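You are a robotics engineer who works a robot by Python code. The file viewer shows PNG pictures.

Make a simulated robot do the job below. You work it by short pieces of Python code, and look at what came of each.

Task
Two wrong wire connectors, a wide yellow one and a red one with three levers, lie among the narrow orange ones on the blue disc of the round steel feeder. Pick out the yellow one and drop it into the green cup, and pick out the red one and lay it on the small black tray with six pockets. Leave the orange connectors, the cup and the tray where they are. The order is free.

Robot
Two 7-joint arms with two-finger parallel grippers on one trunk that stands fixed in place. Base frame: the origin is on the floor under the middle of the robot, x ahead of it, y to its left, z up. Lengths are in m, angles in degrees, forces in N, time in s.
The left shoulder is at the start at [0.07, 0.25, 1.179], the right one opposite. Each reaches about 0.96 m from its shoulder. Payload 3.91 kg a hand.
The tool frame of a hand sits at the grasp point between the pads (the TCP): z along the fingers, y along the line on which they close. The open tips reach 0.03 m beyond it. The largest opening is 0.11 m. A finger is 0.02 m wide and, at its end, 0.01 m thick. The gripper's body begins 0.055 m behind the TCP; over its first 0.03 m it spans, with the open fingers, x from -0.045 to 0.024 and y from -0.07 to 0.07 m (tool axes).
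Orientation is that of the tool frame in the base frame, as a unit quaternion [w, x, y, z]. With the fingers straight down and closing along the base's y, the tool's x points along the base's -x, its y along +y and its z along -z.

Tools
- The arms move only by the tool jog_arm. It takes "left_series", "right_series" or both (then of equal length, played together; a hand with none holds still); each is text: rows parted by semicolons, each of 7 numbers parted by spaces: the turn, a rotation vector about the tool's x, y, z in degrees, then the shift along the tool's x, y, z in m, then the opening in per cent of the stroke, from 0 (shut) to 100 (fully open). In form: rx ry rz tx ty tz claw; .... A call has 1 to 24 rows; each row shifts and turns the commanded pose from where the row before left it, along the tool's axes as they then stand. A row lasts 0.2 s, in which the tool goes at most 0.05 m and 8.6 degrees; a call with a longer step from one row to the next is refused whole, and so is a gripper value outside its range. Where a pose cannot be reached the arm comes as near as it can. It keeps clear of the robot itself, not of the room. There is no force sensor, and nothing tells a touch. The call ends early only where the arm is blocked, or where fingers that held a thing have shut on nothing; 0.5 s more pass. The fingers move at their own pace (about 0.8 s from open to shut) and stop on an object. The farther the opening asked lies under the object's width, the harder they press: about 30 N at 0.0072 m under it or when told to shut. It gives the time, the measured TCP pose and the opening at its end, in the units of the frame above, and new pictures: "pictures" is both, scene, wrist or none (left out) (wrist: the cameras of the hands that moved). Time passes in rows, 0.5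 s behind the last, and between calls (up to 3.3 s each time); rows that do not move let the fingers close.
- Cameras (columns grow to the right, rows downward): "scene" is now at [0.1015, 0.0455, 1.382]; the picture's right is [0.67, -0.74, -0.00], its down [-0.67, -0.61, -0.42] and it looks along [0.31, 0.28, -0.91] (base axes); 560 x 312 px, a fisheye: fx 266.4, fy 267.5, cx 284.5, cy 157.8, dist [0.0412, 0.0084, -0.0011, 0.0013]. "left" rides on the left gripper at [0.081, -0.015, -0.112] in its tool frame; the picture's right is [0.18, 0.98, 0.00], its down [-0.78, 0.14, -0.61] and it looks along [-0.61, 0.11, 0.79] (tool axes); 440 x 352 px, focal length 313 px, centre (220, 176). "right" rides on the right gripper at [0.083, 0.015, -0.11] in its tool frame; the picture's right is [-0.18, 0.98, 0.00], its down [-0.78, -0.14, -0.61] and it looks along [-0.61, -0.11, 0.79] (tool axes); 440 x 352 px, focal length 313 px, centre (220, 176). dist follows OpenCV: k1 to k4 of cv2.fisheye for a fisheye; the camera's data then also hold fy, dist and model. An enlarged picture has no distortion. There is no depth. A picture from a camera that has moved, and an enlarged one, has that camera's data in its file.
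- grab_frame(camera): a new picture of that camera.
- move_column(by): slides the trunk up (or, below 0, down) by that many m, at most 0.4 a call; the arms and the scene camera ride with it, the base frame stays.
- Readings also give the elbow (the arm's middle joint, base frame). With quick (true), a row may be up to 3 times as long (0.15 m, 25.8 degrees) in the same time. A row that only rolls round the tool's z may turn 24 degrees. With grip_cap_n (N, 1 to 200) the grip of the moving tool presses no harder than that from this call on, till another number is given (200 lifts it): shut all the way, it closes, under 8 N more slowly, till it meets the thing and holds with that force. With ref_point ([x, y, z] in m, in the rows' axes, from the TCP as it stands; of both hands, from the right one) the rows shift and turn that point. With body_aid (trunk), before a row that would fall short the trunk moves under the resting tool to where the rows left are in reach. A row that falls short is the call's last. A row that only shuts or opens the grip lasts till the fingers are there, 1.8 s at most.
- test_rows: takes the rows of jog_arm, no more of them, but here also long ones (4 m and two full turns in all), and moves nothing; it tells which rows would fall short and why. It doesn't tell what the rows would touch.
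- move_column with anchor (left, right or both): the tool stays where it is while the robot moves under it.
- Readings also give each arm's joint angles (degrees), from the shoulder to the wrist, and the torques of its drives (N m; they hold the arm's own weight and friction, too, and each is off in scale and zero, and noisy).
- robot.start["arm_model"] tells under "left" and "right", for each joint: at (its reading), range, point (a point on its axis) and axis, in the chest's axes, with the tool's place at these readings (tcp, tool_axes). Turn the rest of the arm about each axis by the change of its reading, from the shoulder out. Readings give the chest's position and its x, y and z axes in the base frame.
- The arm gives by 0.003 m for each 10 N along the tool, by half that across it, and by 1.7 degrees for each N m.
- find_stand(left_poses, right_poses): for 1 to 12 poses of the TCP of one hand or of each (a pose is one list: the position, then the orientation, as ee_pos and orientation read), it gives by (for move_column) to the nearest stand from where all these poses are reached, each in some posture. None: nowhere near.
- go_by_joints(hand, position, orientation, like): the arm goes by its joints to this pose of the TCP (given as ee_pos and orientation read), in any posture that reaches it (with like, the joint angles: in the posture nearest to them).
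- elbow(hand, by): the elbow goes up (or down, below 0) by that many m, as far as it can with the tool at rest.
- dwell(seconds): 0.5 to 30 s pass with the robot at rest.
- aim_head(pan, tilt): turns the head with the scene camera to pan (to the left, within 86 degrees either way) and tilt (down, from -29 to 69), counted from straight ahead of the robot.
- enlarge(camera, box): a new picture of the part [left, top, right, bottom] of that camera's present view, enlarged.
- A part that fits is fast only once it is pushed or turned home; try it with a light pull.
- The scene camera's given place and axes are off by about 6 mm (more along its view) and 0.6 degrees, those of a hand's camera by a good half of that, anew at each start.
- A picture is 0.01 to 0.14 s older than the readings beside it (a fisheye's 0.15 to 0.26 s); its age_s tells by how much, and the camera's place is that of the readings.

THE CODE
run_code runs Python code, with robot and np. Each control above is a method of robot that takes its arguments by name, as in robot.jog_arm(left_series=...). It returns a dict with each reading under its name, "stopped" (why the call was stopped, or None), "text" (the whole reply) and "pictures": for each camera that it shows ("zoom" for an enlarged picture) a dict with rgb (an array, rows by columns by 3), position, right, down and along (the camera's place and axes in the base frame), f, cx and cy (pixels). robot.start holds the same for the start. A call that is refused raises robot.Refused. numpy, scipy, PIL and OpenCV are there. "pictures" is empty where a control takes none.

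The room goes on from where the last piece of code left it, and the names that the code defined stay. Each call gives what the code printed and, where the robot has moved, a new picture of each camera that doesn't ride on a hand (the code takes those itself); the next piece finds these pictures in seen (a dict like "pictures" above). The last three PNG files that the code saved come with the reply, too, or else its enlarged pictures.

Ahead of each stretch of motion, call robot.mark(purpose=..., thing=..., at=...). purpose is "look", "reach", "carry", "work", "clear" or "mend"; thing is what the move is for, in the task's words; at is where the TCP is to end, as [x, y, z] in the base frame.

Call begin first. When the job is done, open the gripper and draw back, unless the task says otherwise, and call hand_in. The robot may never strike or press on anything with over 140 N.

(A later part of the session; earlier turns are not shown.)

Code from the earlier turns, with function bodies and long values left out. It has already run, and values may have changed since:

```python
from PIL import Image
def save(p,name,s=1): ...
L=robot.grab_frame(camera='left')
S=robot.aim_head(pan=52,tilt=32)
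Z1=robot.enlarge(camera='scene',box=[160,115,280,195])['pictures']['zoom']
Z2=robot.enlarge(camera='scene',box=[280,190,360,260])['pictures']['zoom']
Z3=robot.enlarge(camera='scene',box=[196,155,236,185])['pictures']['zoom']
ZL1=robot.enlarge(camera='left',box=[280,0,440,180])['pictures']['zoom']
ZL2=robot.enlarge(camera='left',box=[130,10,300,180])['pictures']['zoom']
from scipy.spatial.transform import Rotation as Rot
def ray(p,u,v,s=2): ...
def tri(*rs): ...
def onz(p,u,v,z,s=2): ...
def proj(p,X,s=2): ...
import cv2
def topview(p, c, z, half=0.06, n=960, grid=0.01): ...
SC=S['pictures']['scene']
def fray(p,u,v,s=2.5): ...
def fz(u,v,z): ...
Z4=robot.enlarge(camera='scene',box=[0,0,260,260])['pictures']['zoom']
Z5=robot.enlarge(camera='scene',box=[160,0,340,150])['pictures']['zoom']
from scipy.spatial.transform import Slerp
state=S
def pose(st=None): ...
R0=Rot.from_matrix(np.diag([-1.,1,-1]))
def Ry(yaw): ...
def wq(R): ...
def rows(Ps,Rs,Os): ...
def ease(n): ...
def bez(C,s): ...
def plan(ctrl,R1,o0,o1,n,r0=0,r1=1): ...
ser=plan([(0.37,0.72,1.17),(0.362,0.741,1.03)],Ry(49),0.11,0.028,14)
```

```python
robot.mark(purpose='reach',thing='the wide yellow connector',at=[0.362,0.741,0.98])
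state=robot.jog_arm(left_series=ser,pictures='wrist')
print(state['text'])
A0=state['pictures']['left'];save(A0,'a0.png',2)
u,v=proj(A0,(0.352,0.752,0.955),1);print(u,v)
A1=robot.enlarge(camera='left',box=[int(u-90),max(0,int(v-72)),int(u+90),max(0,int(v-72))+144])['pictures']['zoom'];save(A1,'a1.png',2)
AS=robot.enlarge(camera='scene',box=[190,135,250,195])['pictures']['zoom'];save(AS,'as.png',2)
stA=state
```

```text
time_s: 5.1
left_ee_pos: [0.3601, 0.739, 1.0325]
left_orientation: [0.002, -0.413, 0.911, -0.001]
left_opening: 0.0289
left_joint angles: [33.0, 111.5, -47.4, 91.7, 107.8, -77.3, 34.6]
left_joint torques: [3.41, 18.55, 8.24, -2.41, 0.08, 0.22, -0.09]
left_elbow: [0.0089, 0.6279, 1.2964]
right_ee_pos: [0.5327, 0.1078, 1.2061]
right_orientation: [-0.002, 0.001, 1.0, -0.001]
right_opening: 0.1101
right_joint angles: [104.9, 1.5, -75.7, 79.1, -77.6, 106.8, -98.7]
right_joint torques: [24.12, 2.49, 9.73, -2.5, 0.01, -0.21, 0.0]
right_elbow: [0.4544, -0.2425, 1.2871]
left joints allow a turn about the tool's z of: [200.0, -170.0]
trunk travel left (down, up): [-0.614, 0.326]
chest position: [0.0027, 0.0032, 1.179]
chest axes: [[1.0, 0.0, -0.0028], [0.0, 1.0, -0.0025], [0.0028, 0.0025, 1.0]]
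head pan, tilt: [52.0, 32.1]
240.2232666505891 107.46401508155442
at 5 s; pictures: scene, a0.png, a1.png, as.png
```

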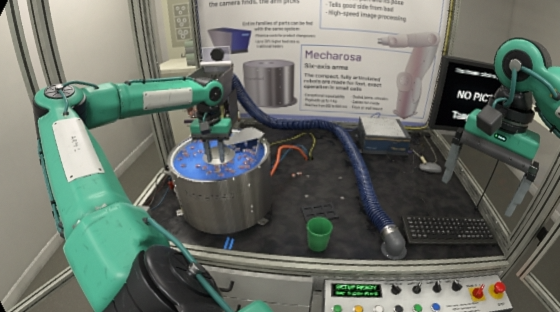

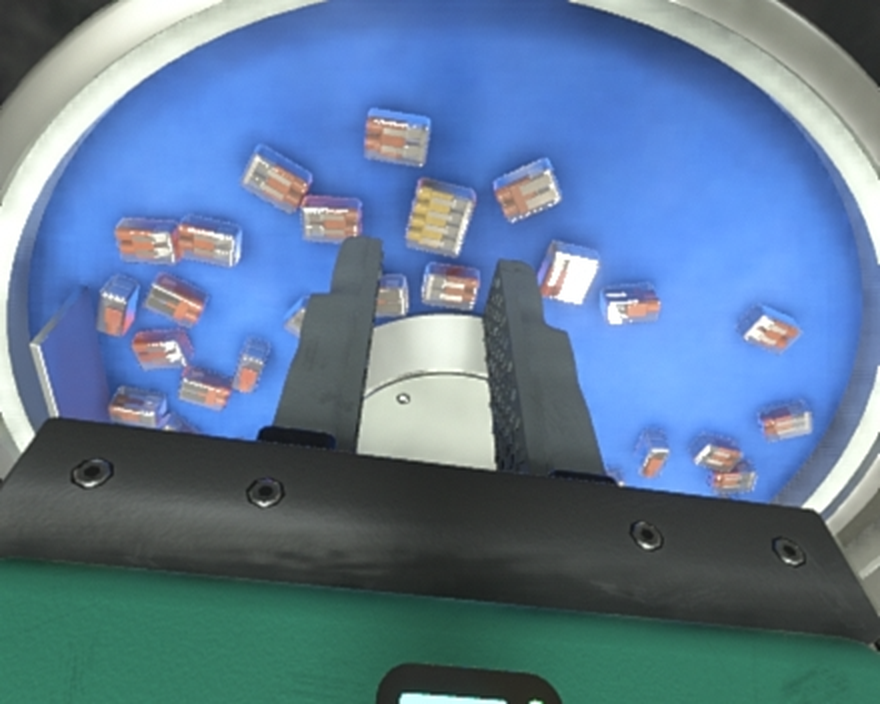

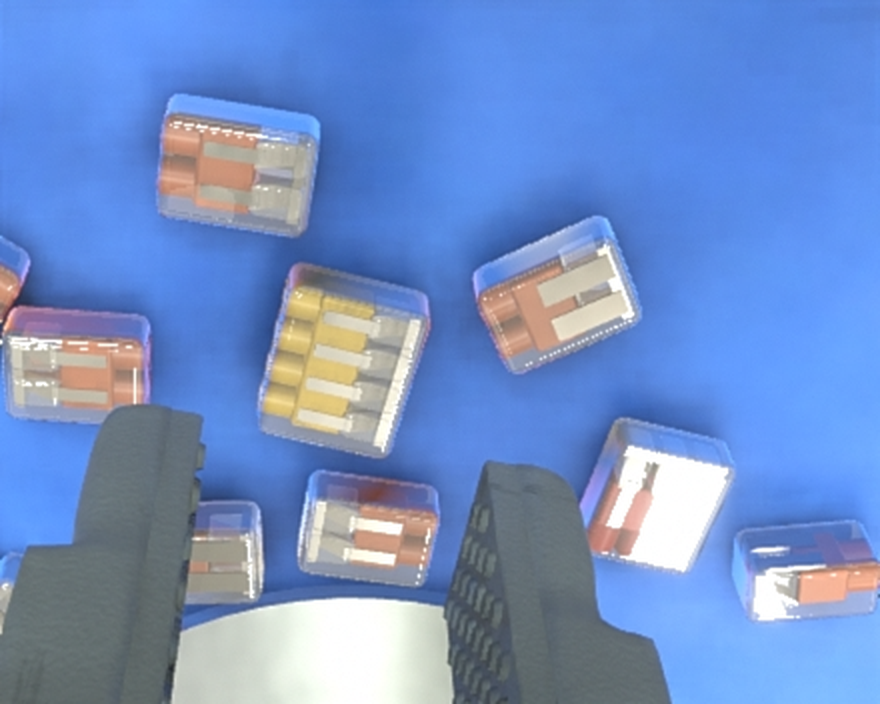

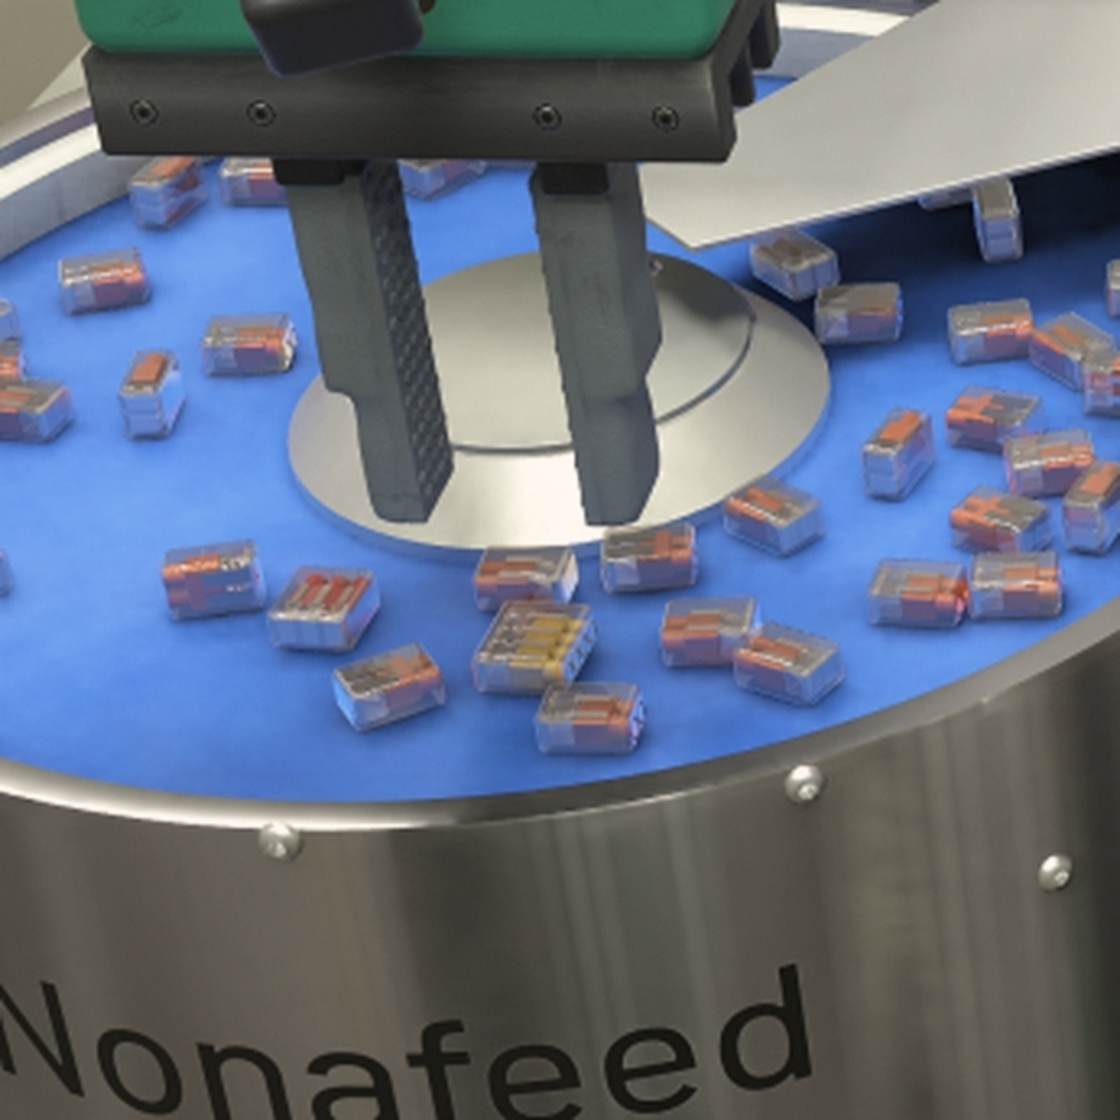

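```python
A2=robot.enlarge(camera='left',box=[160,80,280,176])['pictures']['zoom'];save(A2,'a2.png',3)
AS2=robot.enlarge(camera='scene',box=[200,150,230,180])['pictures']['zoom'];save(AS2,'as2.png',2)
A3=robot.enlarge(camera='left',box=[10,60,220,228])['pictures']['zoom'];save(A3,'a3.png',3)
for p in (A2,AS2,AS,A3): print({k:v for k,v in p.items() if k!='rgb'})
```

```text
{'position': array([0.3161, 0.6672, 1.1429]), 'right': array([-0.858 ,  0.5137, -0.0022]), 'down': array([0.4023, 0.6746, 0.6189]), 'along': array([ 0.3193,  0.5301, -0.7855]), 'f': 1148.4, 'cx': 220.0, 'cy': 352.0, 'age_s': 0.05}
{'position': array([0.1122, 0.078 , 1.4289]), 'right': array([ 0.7877, -0.6161, -0.0007]), 'down': array([-0.3296, -0.4205, -0.8453]), 'along': array([ 0.5205,  0.666 , -0.5343]), 'f': 2089.0, 'cx': 837.9, 'cy': 221.4, 'age_s': 0.201}
{'position': array([0.1122, 0.078 , 1.4289]), 'right': array([ 0.7877, -0.6161, -0.0007]), 'down': array([-0.3296, -0.4205, -0.8453]), 'along': array([ 0.5205,  0.666 , -0.5343]), 'f': 2089.0, 'cx': 802.8, 'cy': 220.4, 'age_s': 0.201}
{'position': array([0.3161, 0.6672, 1.1429]), 'right': array([-0.858 ,  0.5137, -0.0022]), 'down': array([0.4023, 0.6746, 0.6189]), 'along': array([ 0.3193,  0.5301, -0.7855]), 'f': 656.2, 'cx': 440.0, 'cy': 243.0, 'age_s': 0.05}
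at 5 s; pictures: a2.png, as2.png, a3.png
```

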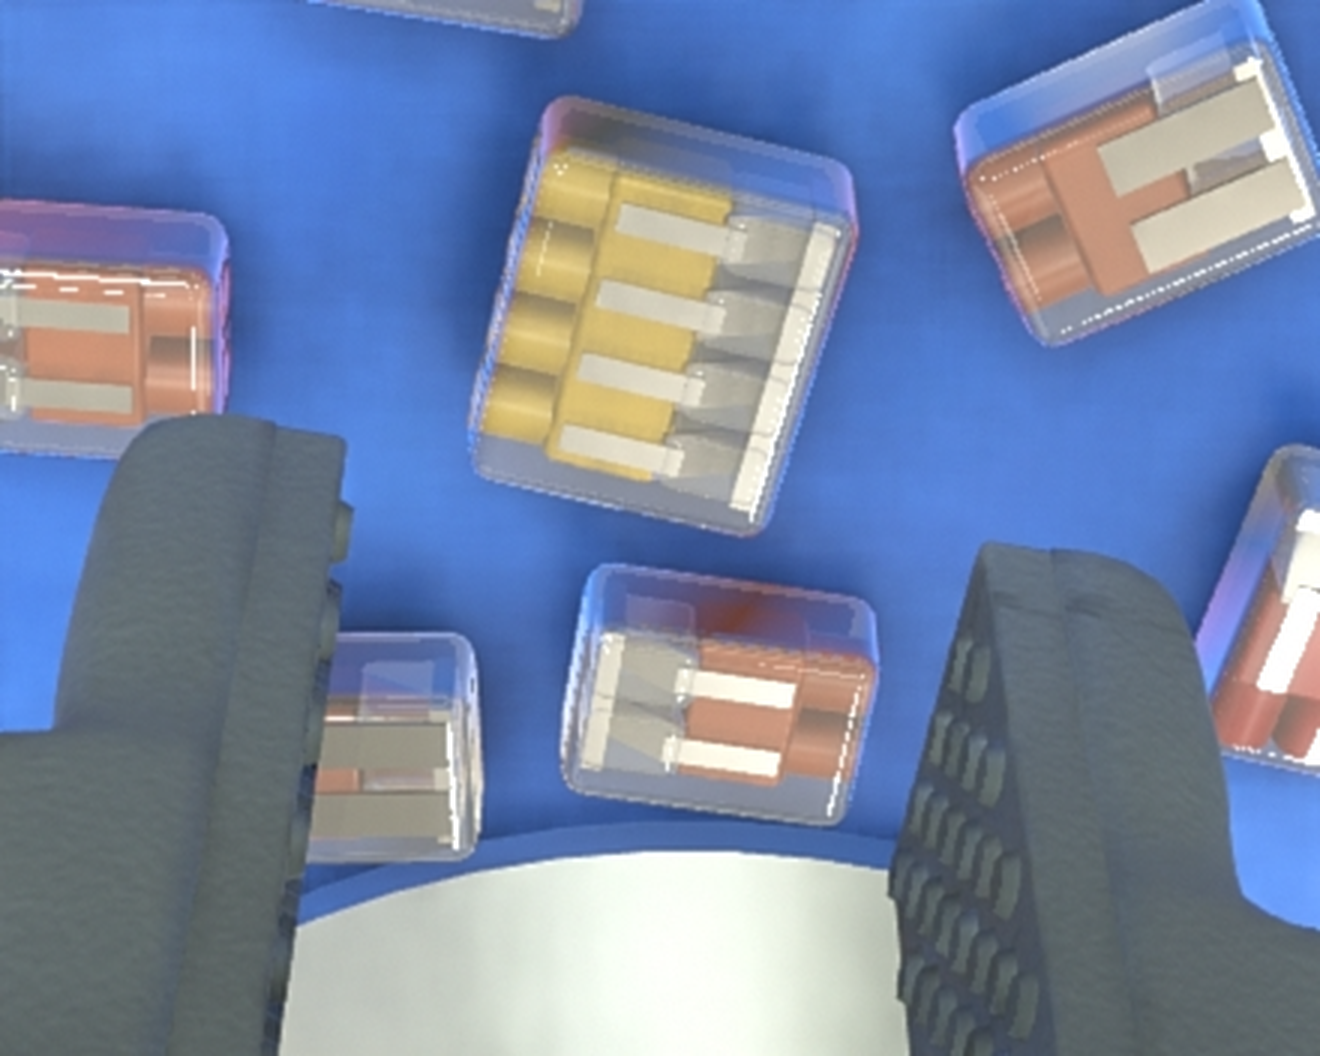

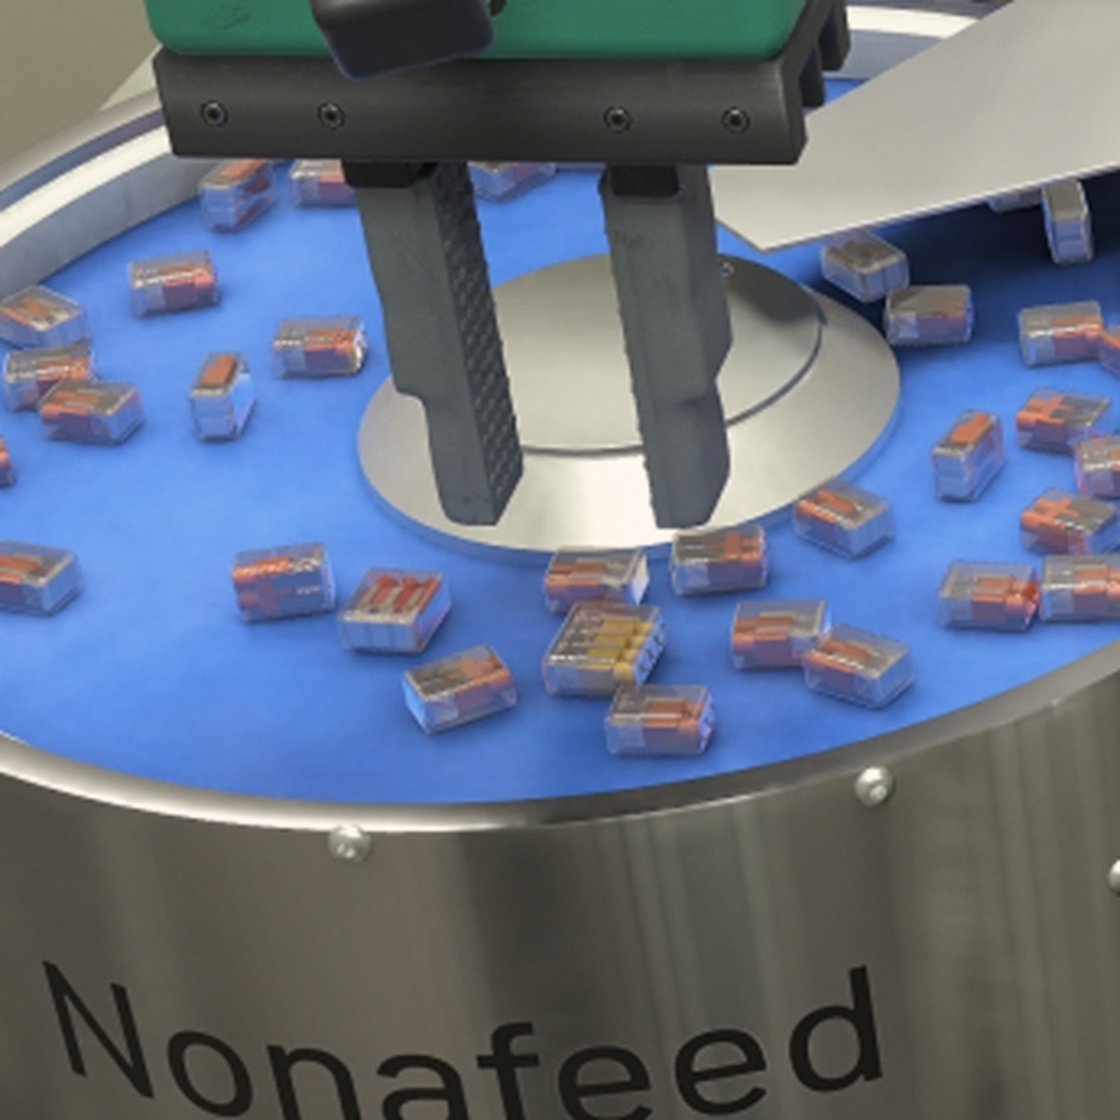

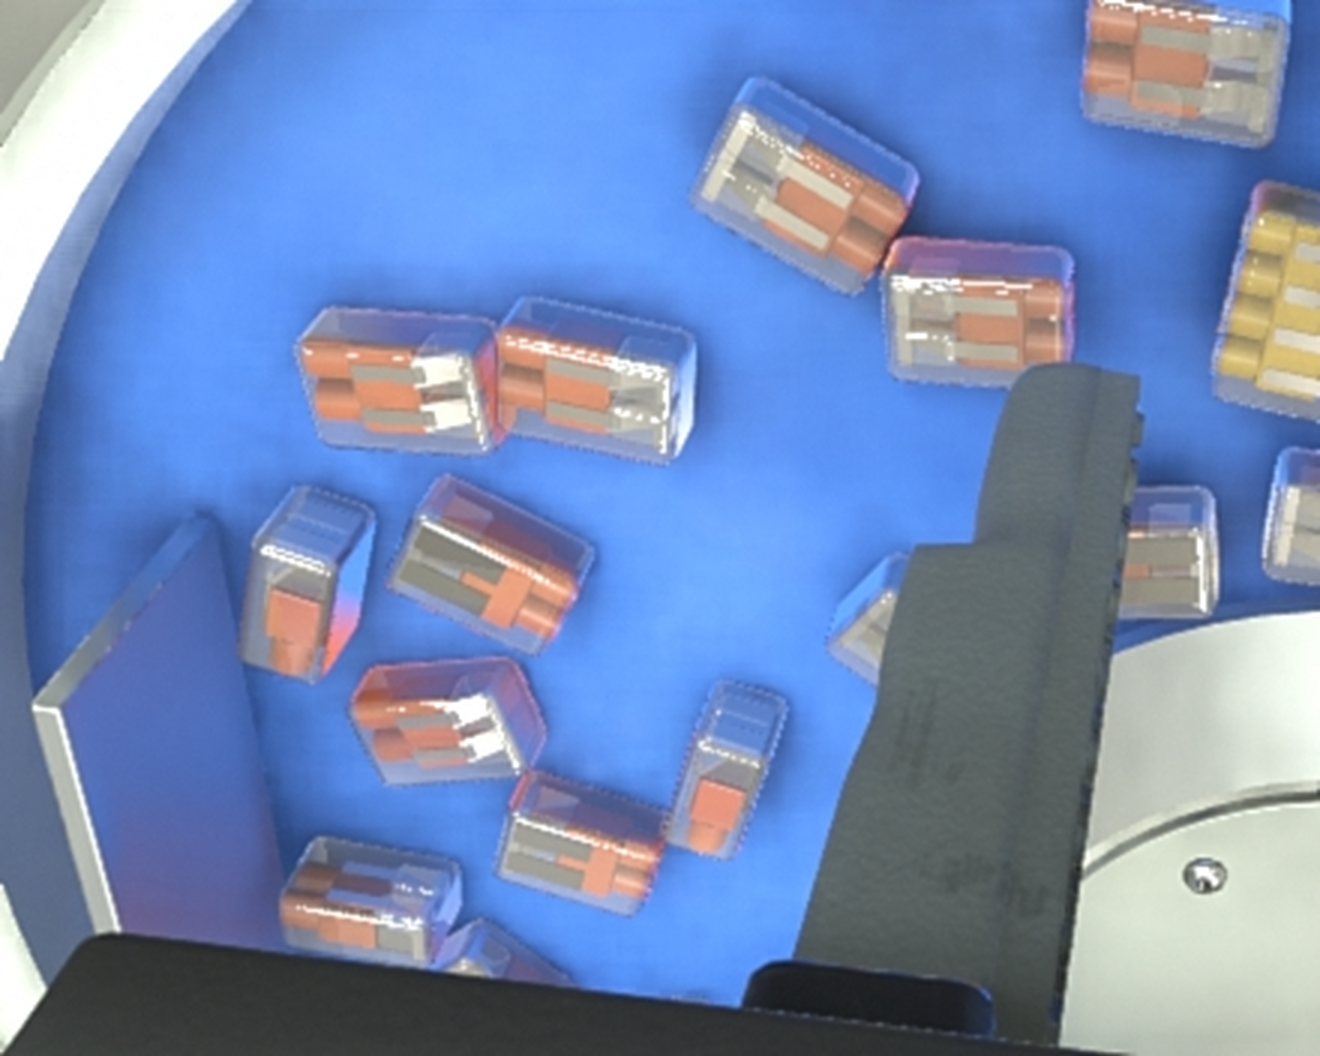

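```python
from scipy.optimize import least_squares
cams={'A0':(A0,2,'h'),'A1':(A1,2,'h'),'A2':(A2,3,'h'),'A3':(A3,3,'h'),'ZL1':(ZL1,2,'h'),'ZL2':(ZL2,2,'h'),'L':(L['pictures']['left'],2,'h'),
      'AS':(AS,2,'s'),'AS2':(AS2,2,'s'),'Z1':(Z1,2,'s'),'Z2':(Z2,2,'s'),'Z3':(Z3,2,'s')}
grp={'A0':'hA','A1':'hA','A2':'hA','A3':'hA','ZL1':'h0','ZL2':'h0','L':'hL','AS':'sA','AS2':'sA','Z1':'s0','Z2':'s0','Z3':'s0'}
obs={'c1':dict(A3=(806,185),AS2=(860,667),ZL1=(720,36)),'c2':dict(A3=(594,380),AS2=(988,596),ZL1=(680,157)),'c3':dict(A3=(402,381),AS=(1016,585),ZL1=(621,204)),
'c4':dict(A3=(727,769),AS2=(968,456),ZL1=(780,259),Z3=(951,366)),'c5':dict(A3=(491,564),AS=(998,520),ZL1=(670,250)),'c6':dict(A3=(308,584),Z1=(876,616),ZL1=(616,299)),
'c7':dict(A3=(448,721),AS=(1049,463),ZL1=(675,316)),'c8':dict(A3=(582,843),AS=(994,419),ZL1=(737,329)),'c9':dict(A3=(978,313),AS2=(780,634)),
'c10':dict(A1=(238,165),AS2=(661,720),Z3=(644,630)),'yel':dict(A2=(664,316),AS2=(604,648),Z3=(588,559)),'c11':dict(A2=(720,695),AS2=(596,581)),'c12':dict(A1=(557,295),AS2=(460,689),Z3=(443,599)),
'red':dict(A1=(657,495),AS2=(396,612),Z3=(378,521)),'c13':dict(A0=(631,303),AS2=(283,582)),'c14':dict(A0=(772,329),Z1=(247,656)),'c15':dict(A0=(785,421),Z1=(213,594)),'c16':dict(A0=(653,453),AS2=(223,396)),
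'hub':dict(A3=(1205,876),Z3=(666,322)),'blade':dict(A3=(47,708),ZL1=(610,353),Z1=(905,555)),
'b1':dict(Z1=(979,422),ZL1=(687,608)),'b2':dict(Z1=(992,437),ZL1=(656,593)),'pl':dict(Z1=(958,367),ZL1=(757,657)),'ss1':dict(Z1=(940,661),ZL1=(476,257))}
for n,a,b in [('FL',(277,272),(612,348)),('FR',(692,217),(459,517)),('NR',(792,418),(334,431)),('NL',(347,482),(485,245)),('s1',(352,131),(654,470)),('s2',(835,162),(433,597)),('cup',(533,545),(271,185))]:
    obs[n]=dict(Z2=a,ZL2=b)
# hand features: (cam,state,kind,sign,uv)
hobs=[('A0',stA,'so',-1,(92,473)),('A0',stA,'si',-1,(265,492)),('A0',stA,'si',1,(646,535)),('A0',stA,'so',1,(788,551)),
('AS2',stA,'so',-1,(735,120)),('AS2',stA,'si',-1,(617,119)),('AS2',stA,'si',1,(331,115)),('AS2',stA,'so',1,(214,114)),
('A2',stA,'tip',-1,(345,437)),('A2',stA,'tip',1,(983,543)),('AS2',stA,'tip',-1,(657,527)),('AS2',stA,'tip',1,(495,524)),
('L',robot.start,'tip',-1,(222,213)),('L',robot.start,'tip',1,(645,283))]
def adj(p,x):
    M=np.stack([p['right'],p['down'],p['along']],1); U,_,V=np.linalg.svd(M);M=U@V
    M2=M@Rot.from_rotvec(x[3:]).as_matrix()
    q=dict(p);q.update(position=p['position']+M@x[:3],right=M2[:,0],down=M2[:,1],along=M2[:,2]);return q
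def BA(verbose=True):
    names=list(obs);G=sorted(set(grp.values()))
    X0=[tri(*[ray(cams[c][0],*uv,cams[c][1]) for c,uv in obs[n].items()])[0] for n in names]
    h0=np.array([0.024,0.045,0.025,-0.068,0.007,0.0005,0.03]);hs=np.array([.005,.01,.01,.01,.002,.0005,.0004])
    def unpack(x):
        e={'h':x[:6],'s':x[6:12]};g=dict(zip(G,x[19:19+6*len(G)].reshape(-1,6)))
        return e,x[12:19],g,dict(zip(names,x[19+6*len(G):].reshape(-1,3)))
    def res(x,show=False):
        e,h,g,X=unpack(x);r=[e['h']/([.0025]*3+[np.radians(.3)]*3),e['s']/([.005,.005,.009]+[np.radians(.5)]*3),(h-h0)/hs]
        for k in G:r.append(g[k]/([.0003]*3+[np.radians(.07)]*3))
        C={c:adj(p,e[t]+g[grp[c]]) for c,(p,s,t) in cams.items()}
        for n in names:
            for c,uv in obs[n].items():
                d=proj(C[c],X[n],cams[c][1])-uv;r.append(d/2)
                if show and np.abs(d).max()>3:print(n,c,d)
        for c,st,k,sg,uv in hobs:
            T={'so':(h[0],sg*h[1],h[3]),'si':(h[0],sg*h[2],h[3]),'tip':(h[4],sg*(st['left_opening']/2+h[5]),h[6])}[k]
            P,Q=pose(st);cc=adj(cams[c][0],e['h']) if cams[c][2]=='h' else C[c]
            d=proj(cc,P+Q.apply(T),cams[c][1])-uv;r.append(d/2)
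            if show:print(c,k,sg,d)
        return np.concatenate(r)
    sol=least_squares(res,np.r_[np.zeros(12),h0,np.zeros(6*len(G)),np.ravel(X0)],x_scale=1e-3,loss='soft_l1')
    res(sol.x,verbose);return unpack(sol.x)
E,H,GG,X=BA()
print(E,H)
for n in X:print(n,X[n])
```

```text
c5 ZL1 [ 0.8335 -3.0107]
A0 so -1 [ 0.9667 -0.6502]
A0 si -1 [1.1971 0.1721]
A0 si 1 [0.2856 0.6646]
A0 so 1 [-0.6477  0.8065]
AS2 so -1 [ 0.4165 -0.192 ]
AS2 si -1 [-0.1702 -0.4095]
AS2 si 1 [-1.5683  0.6396]
AS2 so 1 [-2.0255  0.4336]
A2 tip -1 [-1.2416  0.4474]
A2 tip 1 [-0.9658 -0.4919]
AS2 tip -1 [-0.4662 -0.8739]
AS2 tip 1 [ 0.7025 -0.2965]
L tip -1 [ 9.5563 -0.9976]
L tip 1 [ 8.4752 -1.0198]
{'h': array([ 0.0002, -0.0028, -0.0075, -0.0041,  0.005 , -0.0031]), 's': array([-0.0049, -0.0041, -0.001 ,  0.0021,  0.0008,  0.0125])} [ 0.0235  0.0463  0.0254 -0.0636  0.0106  0.001   0.03  ]
c1 [0.3932 0.7023 0.9675]
c2 [0.4251 0.7074 0.9679]
c3 [0.4417 0.6974 0.9682]
c4 [0.4471 0.7531 0.9692]
c5 [0.4502 0.7182 0.9687]
c6 [0.4686 0.7097 0.9692]
c7 [0.4706 0.7315 0.9682]
c8 [0.4707 0.7534 0.9683]
c9 [0.3867 0.7212 0.9682]
c10 [0.355  0.7102 0.9679]
yel [0.3569 0.7377 0.9687]
c11 [0.367  0.7617 0.9678]
c12 [0.3297 0.7439 0.9679]
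red [0.3307 0.7765 0.9682]
c13 [0.3168 0.7972 0.9704]
c14 [0.2779 0.8344 0.9686]
c15 [0.2834 0.8853 0.9678]
c16 [0.3347 0.8717 0.9716]
hub [0.4004 0.7855 0.983 ]
blade [0.4767 0.6993 0.9976]
b1 [0.5624 0.7761 0.9913]
b2 [0.5583 0.7614 0.992 ]
pl [0.5708 0.8025 1.0033]
ss1 [0.4608 0.6539 0.9819]
FL [0.5978 0.6125 0.7707]
FR [0.7051 0.558  0.7676]
NR [0.6677 0.4878 0.7675]
NL [0.5613 0.5438 0.7686]
s1 [0.6631 0.6529 0.7594]
s2 [0.7628 0.5544 0.7588]
cup [0.5293 0.4515 0.8435]
at 5 s; pictures: none, as the robot has not moved
```

```python
def cit(p,st):
    P,Q=pose(st);return Q.inv().apply(p['position']-P),Q.inv().apply(np.stack([p['right'],p['down'],p['along']])).ravel()
print(L.keys())
print(*cit(L['pictures']['left'],robot.start));print(*cit(ZL1,S));print(*cit(A0,stA));print(*cit(A2,stA))
def fk(st):
    m=robot.start['arm_model']['left'];p=np.array(m['tcp']);A=np.array(m['tool_axes'])
    for i in range(6,-1,-1):
        r=Rot.from_rotvec(np.array(m['axis'][i])*np.radians(st['left_joint angles'][i]-m['at'][i]));c=np.array(m['point'][i])
        p=r.apply(p-c)+c;A=r.apply(A)
    C=np.array(st['chest axes']);return st['chest position']+p@C,A@C
for st in (robot.start,S,stA):print(fk(st)[0],st['left_ee_pos'])
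for p in (A0,A1,A2):print(p['position'],p['along'])
for n in ['c1','c2','c3','c4','c5','c7','c8','blade']:
    print(n,tri(ray(A3,*obs[n]['A3'],3),ray(ZL1,*obs[n]['ZL1'])))
```

```text
dict_keys(['stopped', 'text', 'taken', 'pictures'])
[ 0.0816 -0.0163 -0.1108] [ 0.1777  0.9841  0.0019 -0.7761  0.1414 -0.6145 -0.605   0.1077  0.7889]
[ 0.0818 -0.0163 -0.1107] [ 0.1773  0.9842  0.0011 -0.7756  0.1404 -0.6155 -0.6058  0.1083  0.7882]
[ 0.0827 -0.0146 -0.1106] [ 0.1791  0.9839 -0.0017 -0.7742  0.1399 -0.6172 -0.6069  0.1119  0.7868]
[ 0.0827 -0.0146 -0.1106] [ 0.1791  0.9839 -0.0017 -0.7742  0.1399 -0.6172 -0.6069  0.1119  0.7868]
[0.4458 0.5089 1.2411] [0.4505, 0.5113, 1.2401]
[0.446  0.5087 1.2411] [0.4506, 0.511, 1.2398]
[0.3553 0.7373 1.0347] [0.3601, 0.739, 1.0325]
[0.3161 0.6672 1.1429] [ 0.3193  0.5301 -0.7855]
[0.3161 0.6672 1.1429] [ 0.3193  0.5301 -0.7855]
[0.3161 0.6672 1.1429] [ 0.3193  0.5301 -0.7855]
c1 (array([0.4011, 0.708 , 0.9529]), [np.float64(0.0011243252100802952), np.float64(0.001124325210080127)])
c2 (array([0.4337, 0.7125, 0.9549]), [np.float64(0.001311435961943494), np.float64(0.0013114359619434577)])
c3 (array([0.45  , 0.7014, 0.9561]), [np.float64(0.0019208562884044985), np.float64(0.0019208562884041492)])
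c4 (array([0.4561, 0.7591, 0.9569]), [np.float64(0.0016613916287517726), np.float64(0.0016613916287514278)])
c5 (array([0.4603, 0.7237, 0.9551]), [np.float64(0.001382344222993441), np.float64(0.0013823442229935856)])
c7 (array([0.4799, 0.7362, 0.9563]), [np.float64(0.0020770672490249696), np.float64(0.0020770672490250035)])
c8 (array([0.4801, 0.7588, 0.9563]), [np.float64(0.0020747520191280976), np.float64(0.002074752019128451)])
blade (array([0.4857, 0.7031, 0.9872]), [np.float64(0.001771684821799617), np.float64(0.0017716848217996927)])
at 5 s; pictures: none, as the robot has not moved
```

```python
def camM(p):
    M=np.stack([p['right'],p['down'],p['along']],1); U,_,V=np.linalg.svd(M);return U@V
tools={'h0':(S,ZL1),'hA':(stA,A0)}
grp['L']='h0'
hobs=[(c,'h0' if c=='L' else 'hA',k,sg,uv) for c,st,k,sg,uv in hobs]
tn=np.array([0.0813,-0.015,-0.1116])
Mn=Rot.concatenate([pose(st)[1].inv()*Rot.from_matrix(camM(p)) for st,p in tools.values()]).mean()
def setcam(p,pos,M):
    q=dict(p);q.update(position=pos,right=M[:,0],down=M[:,1],along=M[:,2]);return q
def BA(verbose=True):
    global COV,SD
    names=list(obs);G=sorted(set(grp.values()))
    X0=[tri(*[ray(cams[c][0],*uv,cams[c][1]) for c,uv in obs[n].items()])[0] for n in names]
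    h0=np.array([0.024,0.045,0.025,-0.068,0.008,0.0008,0.03]);hs=np.array([.002,.01,.01,.01,.0015,.0005,.0004])
    def unpack(x):
        e={'h':x[:6],'s':x[6:12]};g=dict(zip(G,x[19:19+6*len(G)].reshape(-1,6)))
        T={}
        for k,(st,p) in tools.items():
            P,Q=pose(st);T[k]=(P+g[k][:3],Q*Rot.from_rotvec(g[k][3:]))
        C={}
        for c,(p,s,t) in cams.items():
            if t=='s':C[c]=adj(p,e[t]+g[grp[c]])
            else:
                P,Q=T[grp[c]];C[c]=setcam(p,P+Q.apply(tn+Mn.apply(e['h'][:3])),(Q*Mn*Rot.from_rotvec(e['h'][3:])).as_matrix())
        return e,x[12:19],g,dict(zip(names,x[19+6*len(G):].reshape(-1,3))),T,C
    def res(x,show=False):
        e,h,g,X,T,C=unpack(x);r=[e['h']/([.002,.002,.004]+[np.radians(.25)]*3),e['s']/([.004,.004,.008]+[np.radians(.4)]*3),(h-h0)/hs]
        for k in G:
            if k in tools:
                r.append(g[k]/([.0008]*3+[np.radians(.15)]*3));P,Q=T[k];p=tools[k][1]
                r.append((P+Q.apply(tn)-p['position'])/.0007);r.append(((Q*Mn).inv()*Rot.from_matrix(camM(p))).as_rotvec()/np.radians(.15))
            else:r.append(g[k]/([.0004]*3+[np.radians(.07)]*3))
        for n in names:
            for c,uv in obs[n].items():
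                d=proj(C[c],X[n],cams[c][1])-uv;r.append(d/1.5)
                if show and np.abs(d).max()>3:print(n,c,d)
        for c,tk,k,sg,uv in hobs:
            t={'so':(h[0],sg*h[1],h[3]),'si':(h[0],sg*h[2],h[3]),'tip':(h[4],sg*(tools[tk][0]['left_opening']/2+h[5]),h[6])}[k]
            P,Q=T[tk];d=proj(C[c],P+Q.apply(t),cams[c][1])-uv;r.append(d/1.5)
            if show and np.abs(d).max()>2:print(c,k,sg,d)
        return np.concatenate(r)
    sol=least_squares(res,np.r_[np.zeros(12),h0,np.zeros(6*len(G)),np.ravel(X0)],x_scale=1e-3)
    SD=dict(zip(names,np.sqrt(np.diag(np.linalg.inv(sol.jac.T@sol.jac)))[19+6*len(G):].reshape(-1,3)))
    print('cost',sol.cost,len(sol.fun)-len(sol.x))
    res(sol.x,verbose);return unpack(sol.x)
E,H,GG,X,T,C=BA()
print(E,H,GG)
for n in X:print(n,X[n],SD[n])
```

```text
cost 31.131317594771044 99
{'h': array([ 0.0008, -0.0027, -0.0063, -0.0045,  0.0044, -0.0033]), 's': array([-0.0058, -0.0042,  0.0013,  0.0028,  0.0019,  0.0108])} [ 0.0218  0.0461  0.0253 -0.0639  0.0086  0.001   0.03  ] {'h0': array([-0.0005, -0.0007, -0.0004,  0.0009, -0.0006, -0.0012]), 'hA': array([-0.0005, -0.0004, -0.0007, -0.0023, -0.0012, -0.0007]), 's0': array([ 0.    ,  0.0001,  0.0001, -0.0008,  0.    ,  0.0007]), 'sA': array([-0.0001, -0.0001, -0.0001,  0.0009,  0.    , -0.0004])}
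c1 [0.3943 0.7032 0.9672] [0.0009 0.0008 0.0009]
c2 [0.4261 0.7083 0.9677] [0.001  0.0008 0.0009]
c3 [0.4426 0.6983 0.9681] [0.001  0.0008 0.0009]
c4 [0.448  0.7539 0.9691] [0.0011 0.001  0.001 ]
c5 [0.4512 0.7191 0.9686] [0.0011 0.0009 0.0009]
c6 [0.4696 0.7106 0.969 ] [0.0012 0.0009 0.001 ]
c7 [0.4715 0.7324 0.9681] [0.0011 0.0009 0.001 ]
c8 [0.4715 0.7542 0.9682] [0.0012 0.001  0.001 ]
c9 [0.3878 0.7221 0.968 ] [0.0009 0.0009 0.0009]
c10 [0.3562 0.7112 0.9674] [0.0009 0.0008 0.0009]
yel [0.3581 0.7387 0.9682] [0.0009 0.0009 0.0009]
c11 [0.3682 0.7627 0.9674] [0.0009 0.001  0.001 ]
c12 [0.3309 0.745  0.9674] [0.0009 0.0009 0.0009]
red [0.332  0.7776 0.9676] [0.0009 0.0011 0.001 ]
c13 [0.3181 0.7985 0.9696] [0.0009 0.0016 0.0012]
c14 [0.2793 0.8356 0.9677] [0.001  0.0019 0.0015]
c15 [0.2848 0.8866 0.9669] [0.001  0.0026 0.0018]
c16 [0.3361 0.8734 0.9705] [0.0012 0.0031 0.002 ]
hub [0.4015 0.7863 0.9827] [0.0011 0.0012 0.0012]
blade [0.4775 0.7002 0.9973] [0.0011 0.0008 0.0009]
b1 [0.5633 0.7773 0.9911] [0.0018 0.0021 0.002 ]
b2 [0.5592 0.7626 0.9917] [0.0017 0.0019 0.002 ]
pl [0.5717 0.8037 1.003 ] [0.0019 0.0024 0.0022]
ss1 [0.4618 0.655  0.9817] [0.0012 0.0011 0.0014]
FL [0.5991 0.6136 0.7709] [0.0021 0.0015 0.0025]
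FR [0.7064 0.5593 0.7679] [0.0027 0.0016 0.0028]
NR [0.669  0.4891 0.7678] [0.0025 0.0014 0.0026]
NL [0.5626 0.545  0.7689] [0.002  0.0013 0.0024]
s1 [0.6644 0.6541 0.7596] [0.0025 0.0018 0.0029]
s2 [0.7642 0.5557 0.7591] [0.0031 0.0017 0.003 ]
cup [0.5306 0.4528 0.8436] [0.0017 0.0011 0.0019]
at 5 s; pictures: none, as the robot has not moved
```

```python
def foot(im,f,c,yaw,o,col=(0,255,0)):
    a=np.radians(yaw);ex=np.array([np.cos(a),np.sin(a)]);ey=np.array([-np.sin(a),np.cos(a)])
    for sg in(1,-1):
        pts=[f(*(np.array(c[:2])+ex*x+ey*sg*y)) for x,y in[(-.01,o/2),(.01,o/2),(.01,o/2+.01),(-.01,o/2+.01)]]
        cv2.polylines(im,[np.array(pts)],True,col,1)
    cv2.circle(im,f(*c[:2]),3,col,-1)
zt=0.9725
def ang(p,a,b,z,s):
    d=onz(p,*b,z,s)-onz(p,*a,z,s);return np.degrees(np.arctan2(d[1],d[0])),np.linalg.norm(d)
print(ang(C['A2'],(826,228),(741,510),zt,3),ang(C['A2'],(490,481),(745,536),zt,3),ang(C['A2'],(575,97),(835,156),0.964,3))
im,f=topview(C['A1'],(0.35,0.752),zt,half=0.055);foot(im,f,X['yel'],46,0.024);foot(im,f,X['red'],-45,0.026);foot(im,f,X['red'],45,0.022,(255,0,255));Image.fromarray(im).save('t.png')
im,f=topview(C['AS2'],(0.35,0.752),zt,half=0.055);foot(im,f,X['yel'],46,0.024);Image.fromarray(im).save('t2.png')
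```

```text
(np.float64(45.298707840833686), np.float64(0.017864775880312045)) (np.float64(135.61316257928013), np.float64(0.015003548769155533)) (np.float64(135.98454001791336), np.float64(0.014913282535852855))
at 5 s; pictures: t.png, t2.png
```

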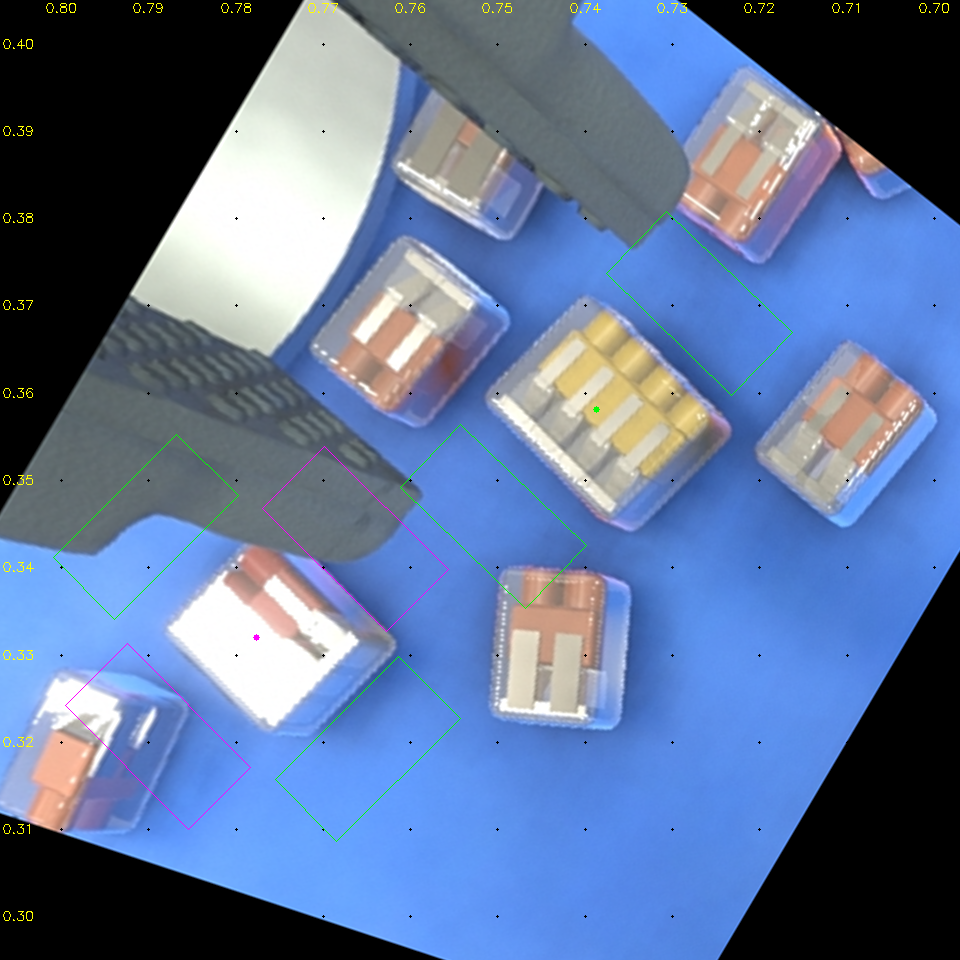

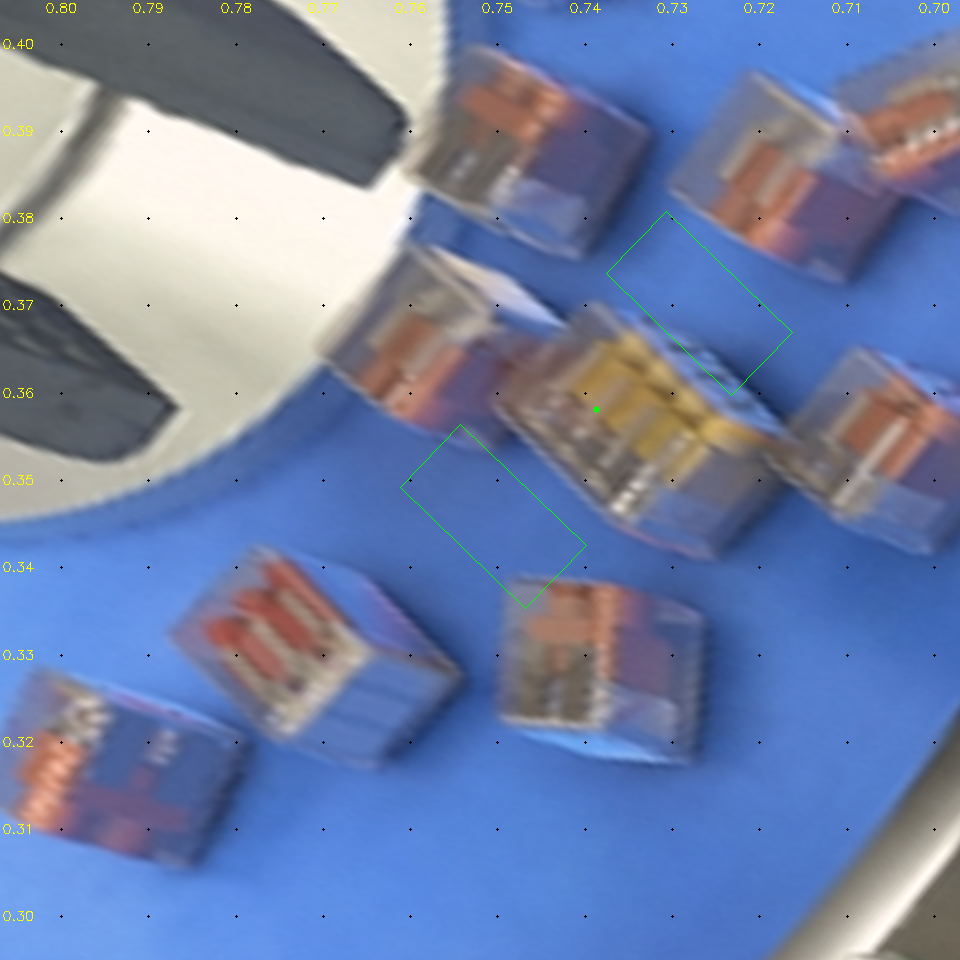

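```python
def axes(yaw):
    a=np.radians(yaw);return np.array([np.cos(a),np.sin(a),0]),np.array([-np.sin(a),np.cos(a),0])
ex,ey=axes(45.5)
gy=X['yel']+0.004*ex-0.0005*ey-GG['hA'][:3]
print(gy)
robot.mark(purpose='reach',thing='the wide yellow connector',at=[float(gy[0]),float(gy[1]),0.995])
state=robot.jog_arm(left_series=plan([(gy[0],gy[1],1.010)],Ry(45.5),0.028,0.0215,4),pictures='wrist');stB=state
print(state['text'])
B0=state['pictures']['left']
B2=robot.enlarge(camera='left',box=[160,80,280,176])['pictures']['zoom'];save(B2,'b2.png',3)
B1=robot.enlarge(camera='left',box=[100,30,360,238])['pictures']['zoom'];save(B1,'b1.png',3)
BS=robot.enlarge(camera='scene',box=[200,150,230,180])['pictures']['zoom'];save(BS,'bs.png',2)
```

```text
[0.3617 0.7416 0.9689]
time_s: 6.2
left_ee_pos: [0.3609, 0.7427, 1.0078]
left_orientation: [-0.002, -0.389, 0.921, -0.002]
left_opening: 0.021
left_joint angles: [32.7, 109.9, -49.5, 90.8, 107.2, -75.3, 31.1]
left_joint torques: [2.87, 19.3, 7.85, -2.0, 0.11, 0.28, -0.2]
left_elbow: [0.0142, 0.6297, 1.2911]
right_ee_pos: [0.5329, 0.1081, 1.2059]
right_orientation: [-0.002, 0.001, 1.0, -0.001]
right_opening: 0.1101
right_joint angles: [104.9, 1.5, -75.7, 79.1, -77.6, 106.8, -98.7]
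right_joint torques: [24.27, 2.39, 9.55, -1.8, 0.03, -0.17, -0.07]
right_elbow: [0.4544, -0.2425, 1.2871]
left joints allow a turn about the tool's z of: [200.0, -170.0]
trunk travel left (down, up): [-0.614, 0.326]
chest position: [0.0029, 0.0035, 1.179]
chest axes: [[1.0, 0.0, -0.003], [0.0, 1.0, -0.0027], [0.003, 0.0027, 1.0]]
head pan, tilt: [52.0, 32.1]
at 6 s; pictures: scene, b2.png, b1.png, bs.png
```

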